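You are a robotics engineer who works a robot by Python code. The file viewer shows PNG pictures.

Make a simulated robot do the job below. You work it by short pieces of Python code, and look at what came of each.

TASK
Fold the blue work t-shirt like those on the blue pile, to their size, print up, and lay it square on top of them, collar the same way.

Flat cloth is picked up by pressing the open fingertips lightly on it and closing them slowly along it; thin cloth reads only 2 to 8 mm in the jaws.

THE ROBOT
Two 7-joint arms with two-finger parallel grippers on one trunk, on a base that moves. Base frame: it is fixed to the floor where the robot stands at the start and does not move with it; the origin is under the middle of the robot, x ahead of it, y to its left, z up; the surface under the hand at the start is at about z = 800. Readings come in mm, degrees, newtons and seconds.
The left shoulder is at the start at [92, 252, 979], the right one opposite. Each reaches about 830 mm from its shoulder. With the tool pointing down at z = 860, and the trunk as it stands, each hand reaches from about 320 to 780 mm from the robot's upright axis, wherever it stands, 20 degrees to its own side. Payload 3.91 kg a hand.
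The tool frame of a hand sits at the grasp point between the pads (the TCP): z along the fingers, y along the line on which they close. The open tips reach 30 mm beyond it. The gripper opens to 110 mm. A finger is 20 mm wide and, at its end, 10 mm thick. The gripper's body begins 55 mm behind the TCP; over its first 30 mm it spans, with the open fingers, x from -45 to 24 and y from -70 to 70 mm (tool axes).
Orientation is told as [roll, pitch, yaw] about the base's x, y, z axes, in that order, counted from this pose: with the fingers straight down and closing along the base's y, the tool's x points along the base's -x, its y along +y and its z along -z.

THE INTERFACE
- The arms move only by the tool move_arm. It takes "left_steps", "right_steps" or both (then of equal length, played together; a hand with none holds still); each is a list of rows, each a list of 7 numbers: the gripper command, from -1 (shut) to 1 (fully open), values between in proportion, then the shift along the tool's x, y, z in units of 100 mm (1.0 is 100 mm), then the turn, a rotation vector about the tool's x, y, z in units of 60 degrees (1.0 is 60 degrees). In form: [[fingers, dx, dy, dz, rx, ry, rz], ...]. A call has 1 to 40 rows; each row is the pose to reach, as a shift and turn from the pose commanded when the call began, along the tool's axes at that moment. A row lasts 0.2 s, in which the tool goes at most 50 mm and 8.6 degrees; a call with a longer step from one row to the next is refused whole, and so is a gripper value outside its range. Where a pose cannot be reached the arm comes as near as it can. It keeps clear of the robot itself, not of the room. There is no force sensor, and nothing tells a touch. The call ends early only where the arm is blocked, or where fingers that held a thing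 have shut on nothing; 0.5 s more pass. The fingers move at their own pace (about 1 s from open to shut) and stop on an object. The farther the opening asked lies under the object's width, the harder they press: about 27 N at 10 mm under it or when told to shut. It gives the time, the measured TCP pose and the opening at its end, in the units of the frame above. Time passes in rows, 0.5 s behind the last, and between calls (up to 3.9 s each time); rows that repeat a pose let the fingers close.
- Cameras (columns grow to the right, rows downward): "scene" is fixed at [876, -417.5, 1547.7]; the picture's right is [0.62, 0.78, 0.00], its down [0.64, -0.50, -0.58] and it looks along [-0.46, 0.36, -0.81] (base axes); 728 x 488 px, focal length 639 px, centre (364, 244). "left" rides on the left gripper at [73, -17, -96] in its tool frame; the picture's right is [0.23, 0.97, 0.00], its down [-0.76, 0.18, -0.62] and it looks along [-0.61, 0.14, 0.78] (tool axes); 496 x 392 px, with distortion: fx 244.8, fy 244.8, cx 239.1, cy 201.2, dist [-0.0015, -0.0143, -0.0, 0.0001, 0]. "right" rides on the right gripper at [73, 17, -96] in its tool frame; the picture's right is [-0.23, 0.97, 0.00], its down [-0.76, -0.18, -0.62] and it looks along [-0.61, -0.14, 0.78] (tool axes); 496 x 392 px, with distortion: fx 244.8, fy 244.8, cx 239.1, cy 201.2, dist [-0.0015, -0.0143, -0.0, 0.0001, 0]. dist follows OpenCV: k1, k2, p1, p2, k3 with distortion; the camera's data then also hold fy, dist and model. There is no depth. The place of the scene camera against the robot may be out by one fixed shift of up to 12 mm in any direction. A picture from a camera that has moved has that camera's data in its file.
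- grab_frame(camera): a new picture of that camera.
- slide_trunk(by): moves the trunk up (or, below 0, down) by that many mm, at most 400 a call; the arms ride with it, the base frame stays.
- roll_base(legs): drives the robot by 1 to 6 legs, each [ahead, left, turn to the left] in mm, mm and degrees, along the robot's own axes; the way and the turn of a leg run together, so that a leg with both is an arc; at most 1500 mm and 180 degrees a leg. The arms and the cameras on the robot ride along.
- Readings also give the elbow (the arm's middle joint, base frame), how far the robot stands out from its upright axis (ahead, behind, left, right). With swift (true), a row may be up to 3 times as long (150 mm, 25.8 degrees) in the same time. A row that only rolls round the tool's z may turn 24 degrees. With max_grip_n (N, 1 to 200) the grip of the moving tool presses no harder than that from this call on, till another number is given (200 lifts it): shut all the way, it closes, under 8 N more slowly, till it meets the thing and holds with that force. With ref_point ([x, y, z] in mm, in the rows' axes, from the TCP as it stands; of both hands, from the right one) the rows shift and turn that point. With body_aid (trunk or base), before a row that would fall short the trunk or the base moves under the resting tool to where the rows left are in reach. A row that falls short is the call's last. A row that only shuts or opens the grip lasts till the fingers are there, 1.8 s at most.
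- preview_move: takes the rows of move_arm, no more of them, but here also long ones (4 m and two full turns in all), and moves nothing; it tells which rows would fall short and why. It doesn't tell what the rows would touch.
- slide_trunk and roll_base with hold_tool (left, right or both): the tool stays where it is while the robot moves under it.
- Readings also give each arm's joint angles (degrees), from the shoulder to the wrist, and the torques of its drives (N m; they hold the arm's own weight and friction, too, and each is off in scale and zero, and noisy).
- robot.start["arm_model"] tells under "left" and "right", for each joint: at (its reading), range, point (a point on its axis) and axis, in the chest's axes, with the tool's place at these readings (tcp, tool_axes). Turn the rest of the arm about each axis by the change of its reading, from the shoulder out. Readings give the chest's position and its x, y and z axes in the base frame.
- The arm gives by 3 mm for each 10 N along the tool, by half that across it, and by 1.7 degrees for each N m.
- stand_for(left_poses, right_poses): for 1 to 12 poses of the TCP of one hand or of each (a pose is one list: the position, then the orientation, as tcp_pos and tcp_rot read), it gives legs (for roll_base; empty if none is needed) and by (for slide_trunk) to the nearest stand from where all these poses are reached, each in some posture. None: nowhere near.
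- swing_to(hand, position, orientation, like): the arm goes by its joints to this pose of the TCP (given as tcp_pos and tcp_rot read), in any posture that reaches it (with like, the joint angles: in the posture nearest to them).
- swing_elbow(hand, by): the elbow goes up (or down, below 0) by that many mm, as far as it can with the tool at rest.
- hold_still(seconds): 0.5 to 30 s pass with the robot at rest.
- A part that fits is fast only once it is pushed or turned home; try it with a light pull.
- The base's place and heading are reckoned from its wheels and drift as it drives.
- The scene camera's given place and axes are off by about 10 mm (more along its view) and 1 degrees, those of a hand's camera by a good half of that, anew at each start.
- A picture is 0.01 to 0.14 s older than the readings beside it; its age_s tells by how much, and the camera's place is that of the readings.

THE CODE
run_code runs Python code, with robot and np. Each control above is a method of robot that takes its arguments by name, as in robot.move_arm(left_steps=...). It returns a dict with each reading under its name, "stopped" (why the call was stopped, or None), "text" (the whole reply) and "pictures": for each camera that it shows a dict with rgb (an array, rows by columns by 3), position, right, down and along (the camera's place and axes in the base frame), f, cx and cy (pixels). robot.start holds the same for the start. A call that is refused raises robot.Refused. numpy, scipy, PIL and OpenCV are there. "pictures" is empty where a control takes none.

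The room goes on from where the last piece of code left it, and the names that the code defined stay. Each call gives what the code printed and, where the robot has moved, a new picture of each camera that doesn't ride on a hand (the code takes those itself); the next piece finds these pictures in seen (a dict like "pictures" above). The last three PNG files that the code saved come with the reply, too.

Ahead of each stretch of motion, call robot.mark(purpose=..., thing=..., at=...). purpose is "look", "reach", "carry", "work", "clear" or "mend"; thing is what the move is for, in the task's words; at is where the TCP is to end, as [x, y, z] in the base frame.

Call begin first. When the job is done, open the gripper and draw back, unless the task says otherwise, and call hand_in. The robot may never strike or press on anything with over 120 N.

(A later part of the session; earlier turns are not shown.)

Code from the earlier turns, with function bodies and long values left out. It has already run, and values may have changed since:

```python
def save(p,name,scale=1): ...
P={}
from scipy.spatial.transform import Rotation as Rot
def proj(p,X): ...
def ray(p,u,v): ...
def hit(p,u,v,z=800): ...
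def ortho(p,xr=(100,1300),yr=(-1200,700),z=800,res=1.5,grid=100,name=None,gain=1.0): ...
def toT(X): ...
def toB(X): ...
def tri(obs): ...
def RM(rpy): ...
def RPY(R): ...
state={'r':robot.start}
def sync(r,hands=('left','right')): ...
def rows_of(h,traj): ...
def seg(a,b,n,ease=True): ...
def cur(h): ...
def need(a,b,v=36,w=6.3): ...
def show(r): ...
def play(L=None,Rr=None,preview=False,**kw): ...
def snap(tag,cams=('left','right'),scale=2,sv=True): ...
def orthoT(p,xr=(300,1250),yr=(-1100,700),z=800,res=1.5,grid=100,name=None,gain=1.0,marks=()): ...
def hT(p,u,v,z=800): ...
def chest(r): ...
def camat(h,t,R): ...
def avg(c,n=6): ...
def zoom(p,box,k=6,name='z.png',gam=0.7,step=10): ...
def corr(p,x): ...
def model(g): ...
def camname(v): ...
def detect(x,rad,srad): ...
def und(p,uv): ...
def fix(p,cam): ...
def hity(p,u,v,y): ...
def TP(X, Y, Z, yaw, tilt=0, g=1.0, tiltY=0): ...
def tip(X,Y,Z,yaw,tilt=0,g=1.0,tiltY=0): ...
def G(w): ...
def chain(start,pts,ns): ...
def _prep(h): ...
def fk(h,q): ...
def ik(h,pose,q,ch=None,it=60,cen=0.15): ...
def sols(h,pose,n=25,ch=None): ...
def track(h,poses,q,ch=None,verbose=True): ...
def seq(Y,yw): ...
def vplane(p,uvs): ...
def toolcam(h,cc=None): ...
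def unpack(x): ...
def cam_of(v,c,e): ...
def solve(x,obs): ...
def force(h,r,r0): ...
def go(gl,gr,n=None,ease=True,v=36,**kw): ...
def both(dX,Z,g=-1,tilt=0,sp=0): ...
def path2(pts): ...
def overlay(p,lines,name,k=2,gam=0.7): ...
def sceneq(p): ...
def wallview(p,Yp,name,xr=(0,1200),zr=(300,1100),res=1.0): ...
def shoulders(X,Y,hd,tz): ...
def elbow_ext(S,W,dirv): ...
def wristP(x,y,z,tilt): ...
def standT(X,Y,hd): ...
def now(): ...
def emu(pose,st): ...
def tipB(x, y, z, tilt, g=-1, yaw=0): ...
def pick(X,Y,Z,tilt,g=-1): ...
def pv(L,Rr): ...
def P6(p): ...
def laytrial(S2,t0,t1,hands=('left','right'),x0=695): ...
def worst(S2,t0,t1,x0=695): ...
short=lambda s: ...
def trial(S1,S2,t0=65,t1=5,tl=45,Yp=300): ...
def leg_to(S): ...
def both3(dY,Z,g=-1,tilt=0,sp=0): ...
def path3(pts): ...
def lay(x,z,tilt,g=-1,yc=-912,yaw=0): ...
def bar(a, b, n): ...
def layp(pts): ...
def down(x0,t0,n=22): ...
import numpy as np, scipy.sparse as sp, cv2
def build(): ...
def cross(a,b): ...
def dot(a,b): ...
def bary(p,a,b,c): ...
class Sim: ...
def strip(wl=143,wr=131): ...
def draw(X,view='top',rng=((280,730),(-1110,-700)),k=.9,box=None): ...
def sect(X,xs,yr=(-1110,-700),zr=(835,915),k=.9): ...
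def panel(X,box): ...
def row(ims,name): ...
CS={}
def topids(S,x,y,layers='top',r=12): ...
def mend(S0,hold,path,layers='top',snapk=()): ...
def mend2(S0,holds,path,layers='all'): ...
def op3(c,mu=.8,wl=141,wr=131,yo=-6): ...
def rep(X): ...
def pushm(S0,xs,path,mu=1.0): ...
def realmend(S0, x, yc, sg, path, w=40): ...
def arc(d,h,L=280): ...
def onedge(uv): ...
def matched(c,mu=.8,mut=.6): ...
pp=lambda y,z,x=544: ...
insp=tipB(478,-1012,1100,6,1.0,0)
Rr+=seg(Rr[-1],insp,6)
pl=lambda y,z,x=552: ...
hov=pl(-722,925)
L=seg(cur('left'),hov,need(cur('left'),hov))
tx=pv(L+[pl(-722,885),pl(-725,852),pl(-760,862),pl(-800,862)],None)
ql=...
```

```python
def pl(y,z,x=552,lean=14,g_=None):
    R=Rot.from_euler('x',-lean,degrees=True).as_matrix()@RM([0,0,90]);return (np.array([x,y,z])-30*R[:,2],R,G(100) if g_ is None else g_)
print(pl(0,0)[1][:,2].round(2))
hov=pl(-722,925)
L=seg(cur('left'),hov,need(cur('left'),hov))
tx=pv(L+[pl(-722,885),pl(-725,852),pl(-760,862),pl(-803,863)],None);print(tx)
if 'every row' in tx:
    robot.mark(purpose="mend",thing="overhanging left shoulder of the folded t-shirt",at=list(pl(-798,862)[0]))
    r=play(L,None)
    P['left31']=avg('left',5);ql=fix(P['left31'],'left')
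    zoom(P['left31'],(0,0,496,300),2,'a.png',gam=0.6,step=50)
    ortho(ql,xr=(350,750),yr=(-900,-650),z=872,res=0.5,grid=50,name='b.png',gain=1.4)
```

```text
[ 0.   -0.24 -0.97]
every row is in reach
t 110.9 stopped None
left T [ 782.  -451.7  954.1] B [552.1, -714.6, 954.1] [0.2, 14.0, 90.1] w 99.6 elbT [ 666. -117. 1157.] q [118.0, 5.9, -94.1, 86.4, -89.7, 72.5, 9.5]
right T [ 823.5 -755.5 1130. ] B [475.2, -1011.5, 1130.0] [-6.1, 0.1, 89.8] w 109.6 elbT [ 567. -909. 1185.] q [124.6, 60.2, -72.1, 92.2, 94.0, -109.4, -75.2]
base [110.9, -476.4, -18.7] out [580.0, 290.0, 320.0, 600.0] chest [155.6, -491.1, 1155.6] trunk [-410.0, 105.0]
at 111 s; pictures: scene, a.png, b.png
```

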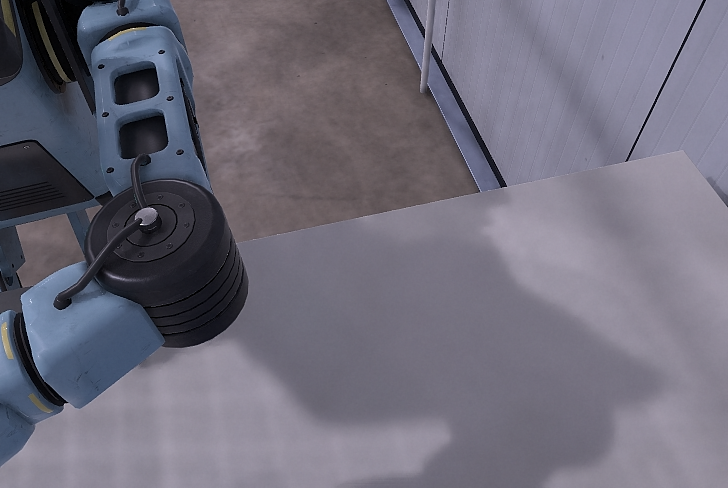

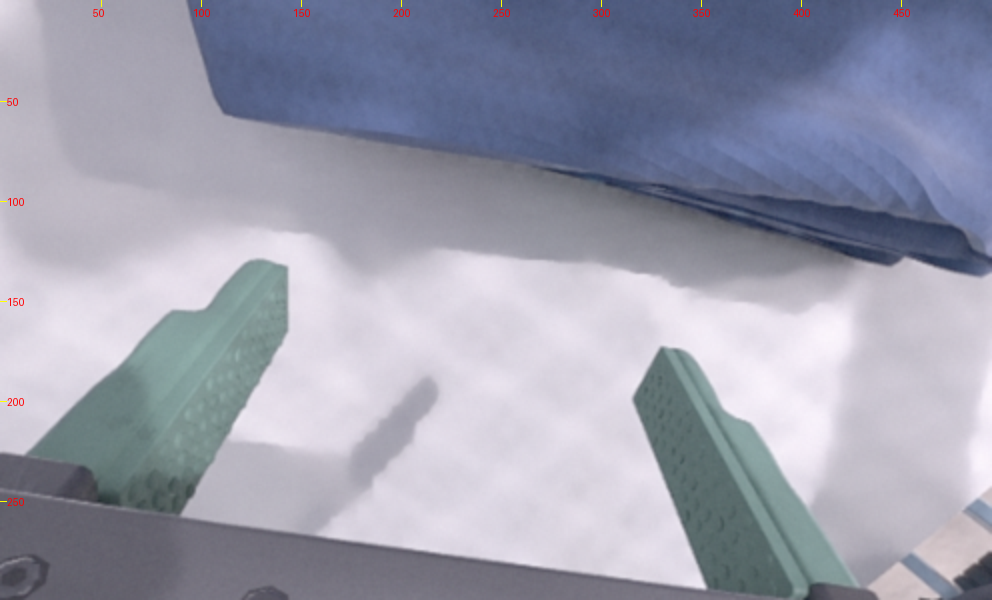

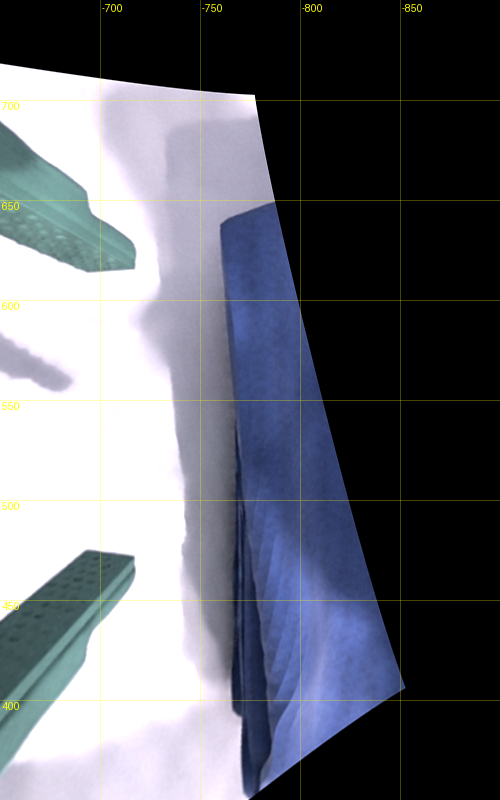

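```python
X_=560
L=[pl(-726,900,556),pl(-731,873,X_),pl(-738,857,X_),pl(-748,856,X_),pl(-758,862,X_),pl(-769,864,X_),pl(-780,864,X_),pl(-790,864,X_),pl(-797,864,X_),pl(-797,864,X_)]
L2=[pl(-786,865,X_),pl(-768,868,X_),pl(-752,884,X_),pl(-742,918,X_),pl(-738,958,556),pl(-738,1000,548),pl(-742,1035,538),pl(-748,1055,530)]
tx=pv(L+L2,None);print(tx)
if 'every row' in tx:
    robot.mark(purpose="mend",thing="overhanging left shoulder of the folded t-shirt",at=list(L[-1][0]))
    r=play(L,None);P['right32']=avg('right',2)
    robot.mark(purpose="clear",thing="blue work t-shirt on the blue pile",at=list(L2[-1][0]))
    r=play(L2,None)
    P['right33']=avg('right',6);P['left33']=avg('left',5)
    zoom(P['right32'],(60,0,460,260),2,'a.png',gam=0.55,step=50)
    CS['row']([ortho(fix(P['left33'],'left'),xr=(250,750),yr=(-900,-700),z=872,res=0.6,grid=50,gain=1.4),ortho(fix(P['right33'],'right'),xr=(250,750),yr=(-1120,-700),z=874,res=0.6,grid=50,gain=1.6)],'b.png')
    zoom(P['right33'],(60,0,460,260),3,'c.png',gam=0.55,step=50)
```

```text
every row is in reach
t 113.1 stopped None
left T [ 817.7 -518.1  893.7] B [560.0, -789.6, 893.7] [0.1, 13.9, 90.1] w 99.6 elbT [ 660. -204. 1116.] q [110.9, -9.0, -96.0, 62.5, -91.9, 69.2, 0.5]
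right T [ 823.4 -755.4 1129.9] B [475.2, -1011.4, 1129.9] [-6.1, 0.1, 89.8] w 109.6 elbT [ 568. -908. 1185.] q [124.6, 60.2, -72.1, 92.2, 94.0, -109.4, -75.2]
base [110.9, -476.4, -18.7] out [580.0, 290.0, 320.0, 600.0] chest [155.5, -491.1, 1155.6] trunk [-410.0, 105.0]
t 115.2 stopped None
left T [ 771.2 -483.3 1085. ] B [530.1, -739.8, 1085.0] [0.3, 14.0, 90.3] w 99.6 elbT [ 657. -151. 1225.] q [129.1, 0.2, -85.2, 79.4, -79.8, 83.2, 9.4]
right T [ 823.4 -755.7 1129.8] B [475.1, -1011.6, 1129.8] [-6.1, 0.1, 89.8] w 109.6 elbT [ 568. -908. 1185.] q [124.6, 60.2, -72.1, 92.2, 94.0, -109.4, -75.2]
base [110.9, -476.4, -18.7] out [580.0, 290.0, 310.0, 600.0] chest [155.4, -491.2, 1155.6] trunk [-410.0, 105.0]
at 115 s; pictures: scene, a.png, b.png, c.png
```

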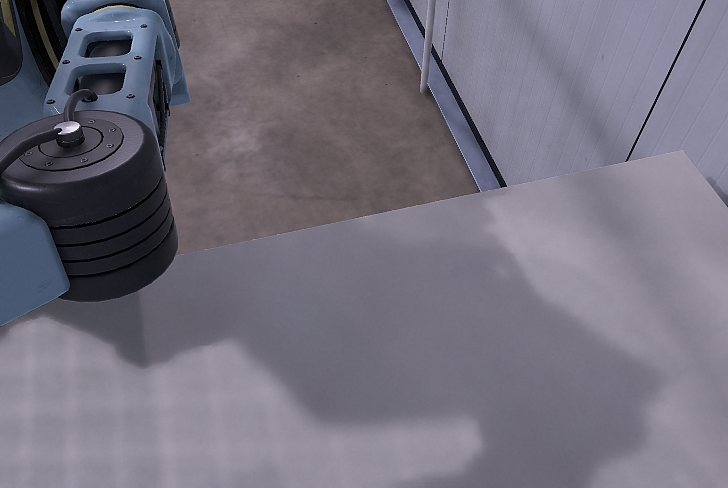

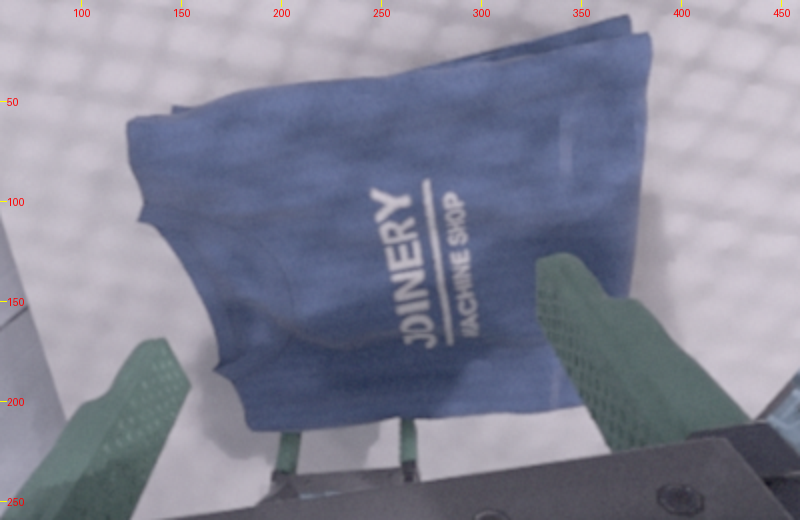

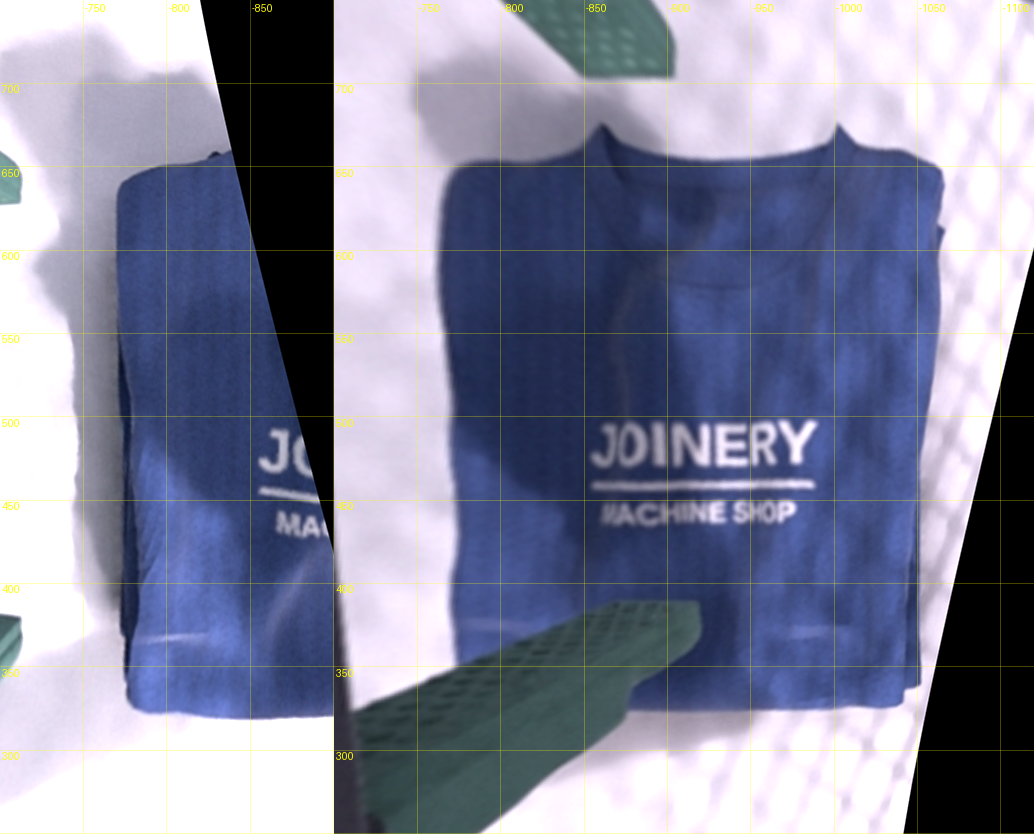

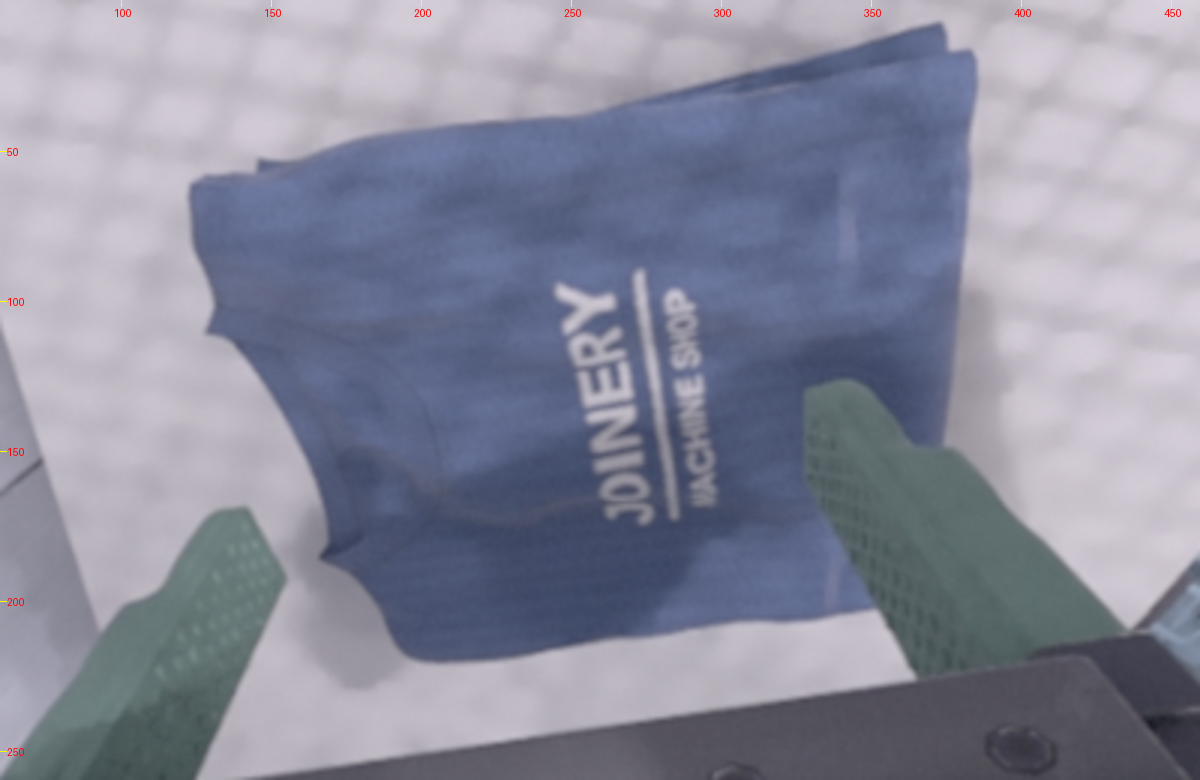

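```python
ql=fix(P['left33'],'left');qr=fix(P['right33'],'right')
zoom(P['left33'],(60,0,440,150),3,'a.png',gam=0.5,step=20)
def outline(p,z):
    a=p['rgb'].astype(float);m=((a[...,2]-a[...,0])>22)&(a[...,0]<95)&(a[...,2]>a[...,1]+12)
    m=cv2.morphologyEx(m.astype('uint8'),cv2.MORPH_CLOSE,np.ones((7,7)));m[232:]=0
    cn=max(cv2.findContours(m,cv2.RETR_EXTERNAL,cv2.CHAIN_APPROX_NONE)[0],key=len)[:,0]
    return np.array([hit(p,float(u),float(v),z) for u,v in cn])[:,:2]
for nm,q_ in (('before',fix(P['right26'],'right')),('now',qr)):
    O=outline(q_,878);print(nm,cv2.minAreaRect(O.astype('f4')),[(a,int(O[np.abs(O[:,0]-a)<8,1].max()),int(O[np.abs(O[:,0]-a)<8,1].min())) for a in (360,420,480,540,600,635)])
print('rule end',tri([(ql,proj(ql,np.array([456,-856,872.]))[0]),(qr,(284,172.5))]))
print('shoulder',tri([(ql,proj(ql,np.array([641,-773,872.]))[0]),(qr,(196,218))]))
```

```text
before ((502.05517578125, -917.9942626953125), (344.8147888183594, 319.95452880859375), 3.1949615478515625) [(360, -775, -1046), (420, -773, -1044), (480, -769, -1052), (540, -759, -1062), (600, -752, -1072), (635, -752, -1069)]
now ((497.295166015625, -918.6941528320312), (344.5, 298.56927490234375), 0.9144719243049622) [(360, -775, -1051), (420, -777, -1051), (480, -772, -1053), (540, -772, -1062), (600, -768, -1065), (635, -772, -1065)]
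rule end (array([ 458.37748037, -855.50170845,  875.88114211]), [1.2795098370834685, 1.2795098370834794])
shoulder (array([ 643.63544936, -774.00551714,  873.93688213]), [3.2317007602364667, 3.231700760236084])
at 115 s; pictures: a.png
```

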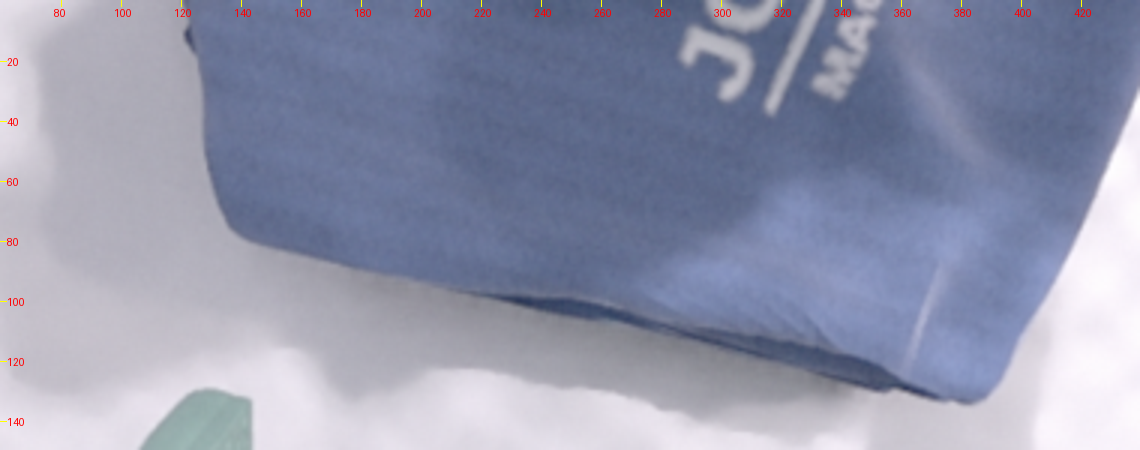

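```python
pp=lambda y,z,x=572:tipB(x,y,z,0,G(92),0)
a_=pp(-1086,925,565)
Rr=seg(cur('right'),a_,7,ease=False)+[pp(-1090,895,570),pp(-1090,870),pp(-1085,856),pp(-1074,855),pp(-1063,858),pp(-1053,862),pp(-1043,863),pp(-1034,863),pp(-1028,863),pp(-1028,863)]
insp=tipB(520,-1005,1105,0,1.0,0)
R2=[pp(-1038,864),pp(-1054,867),pp(-1066,884),pp(-1070,918)];R2+=seg(R2[-1],insp,6)
tx=pv(None,Rr+R2);print(tx)
SR=toT(chest(state['r'])[0]+chest(state['r'])[1]@np.array([20,-252,0]))
print(max(round(elbow_ext(SR,toT(p_[0]-190*p_[1][:,2]),np.array([0,-1.,0]))) for p_ in Rr+R2))
if 'every row' in tx:
    robot.mark(purpose="mend",thing="overhanging right shoulder of the folded t-shirt",at=list(Rr[-1][0]))
    r=play(None,Rr)
    robot.mark(purpose="clear",thing="blue work t-shirt on the blue pile",at=list(insp[0]))
    r=play(None,R2)
    P['right34']=avg('right',6);P['left34']=avg('left',5);qr=fix(P['right34'],'right');ql=fix(P['left34'],'left')
    CS['row']([ortho(ql,xr=(250,750),yr=(-900,-700),z=872,res=0.6,grid=50,gain=1.4),ortho(qr,xr=(250,750),yr=(-1120,-700),z=876,res=0.6,grid=50,gain=1.6)],'b.png')
    zoom(P['right34'],(60,0,460,260),3,'c.png',gam=0.55,step=50)
    O=outline(qr,878);print(cv2.minAreaRect(O.astype('f4')),[(a,int(O[np.abs(O[:,0]-a)<8,1].max()),int(O[np.abs(O[:,0]-a)<8,1].min())) for a in (360,420,480,540,600,635)])
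```

```text
every row is in reach
907
t 118.9 stopped None
left T [ 771.7 -484.  1084.1] B [530.3, -740.6, 1084.1] [0.3, 14.0, 90.2] w 99.6 elbT [ 657. -152. 1225.] q [128.9, 0.1, -85.4, 79.3, -79.9, 83.0, 9.3]
right T [ 920.2 -734.4  893.8] B [572.7, -1028.6, 893.8] [-0.2, 0.0, 90.1] w 91.2 elbT [ 631. -843. 1104.] q [105.2, 44.7, -82.7, 67.3, 83.1, -86.7, -86.4]
base [110.9, -476.4, -18.7] out [670.0, 290.0, 310.0, 530.0] chest [155.4, -491.2, 1155.9] trunk [-410.0, 105.0]
t 121.6 stopped None
left T [ 771.9 -484.1 1085.4] B [530.5, -740.8, 1085.4] [0.2, 14.0, 90.2] w 99.6 elbT [ 657. -151. 1227.] q [129.1, 0.1, -85.4, 79.3, -79.7, 83.0, 9.3]
right T [ 863.  -731.8 1135.9] B [520.8, -1004.5, 1135.9] [-0.2, 0.0, 90.1] w 108.0 elbT [ 604. -866. 1222.] q [133.5, 49.8, -86.5, 77.8, 98.0, -108.8, -79.0]
base [110.9, -476.4, -18.7] out [620.0, 290.0, 310.0, 550.0] chest [155.7, -491.4, 1156.3] trunk [-410.0, 105.0]
((499.78582763671875, -915.4258422851562), (344.0763244628906, 294.61761474609375), 0.16843634843826294) [(360, -863, -1052), (420, -775, -1049), (480, -771, -1049), (540, -771, -1050), (600, -767, -1061), (635, -770, -1051)]
at 122 s; pictures: scene, b.png, c.png
```

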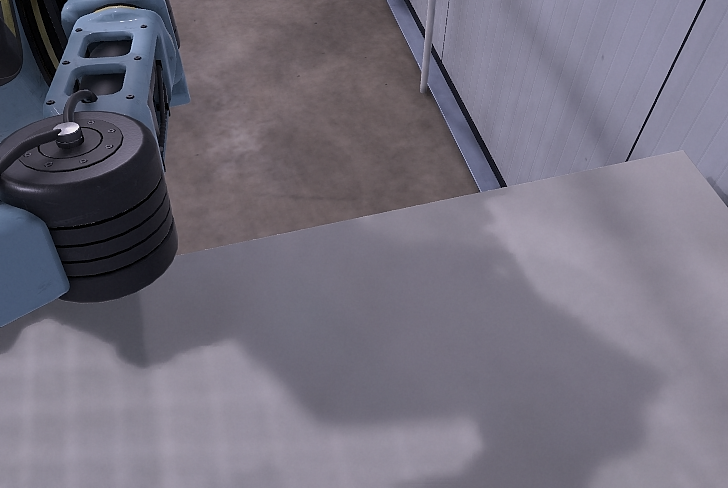

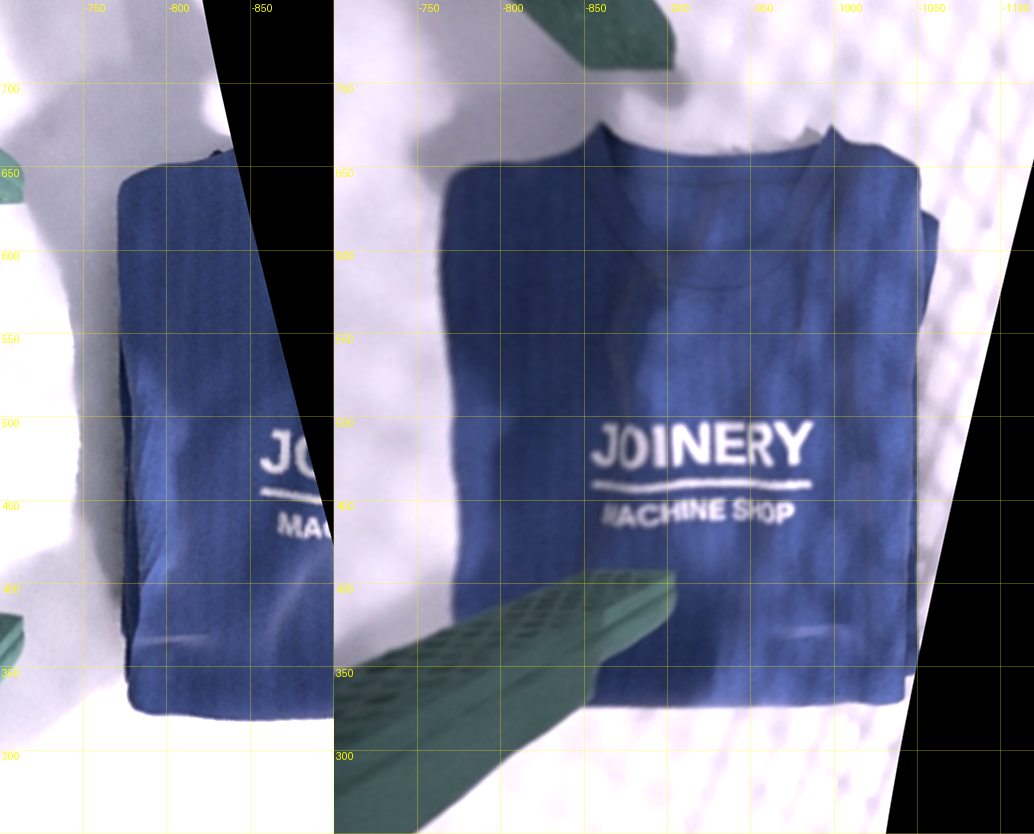

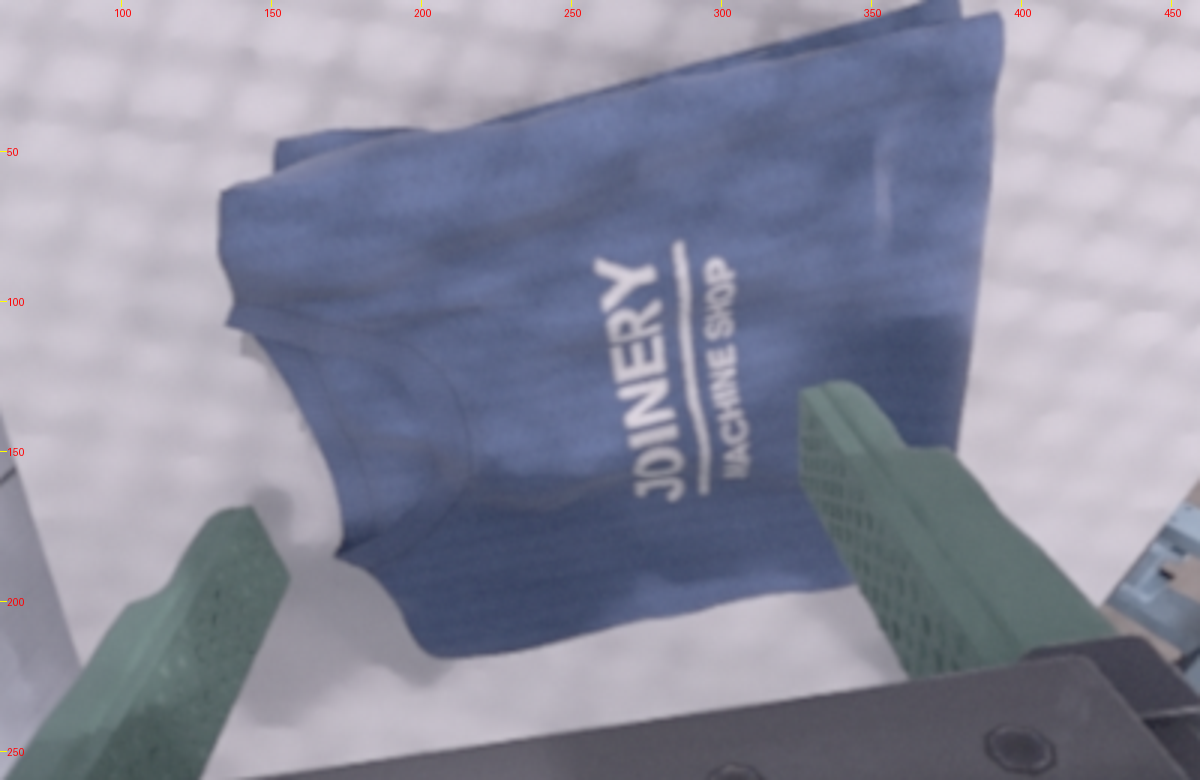

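Request:
hand_in()

```text
Handed in.
```

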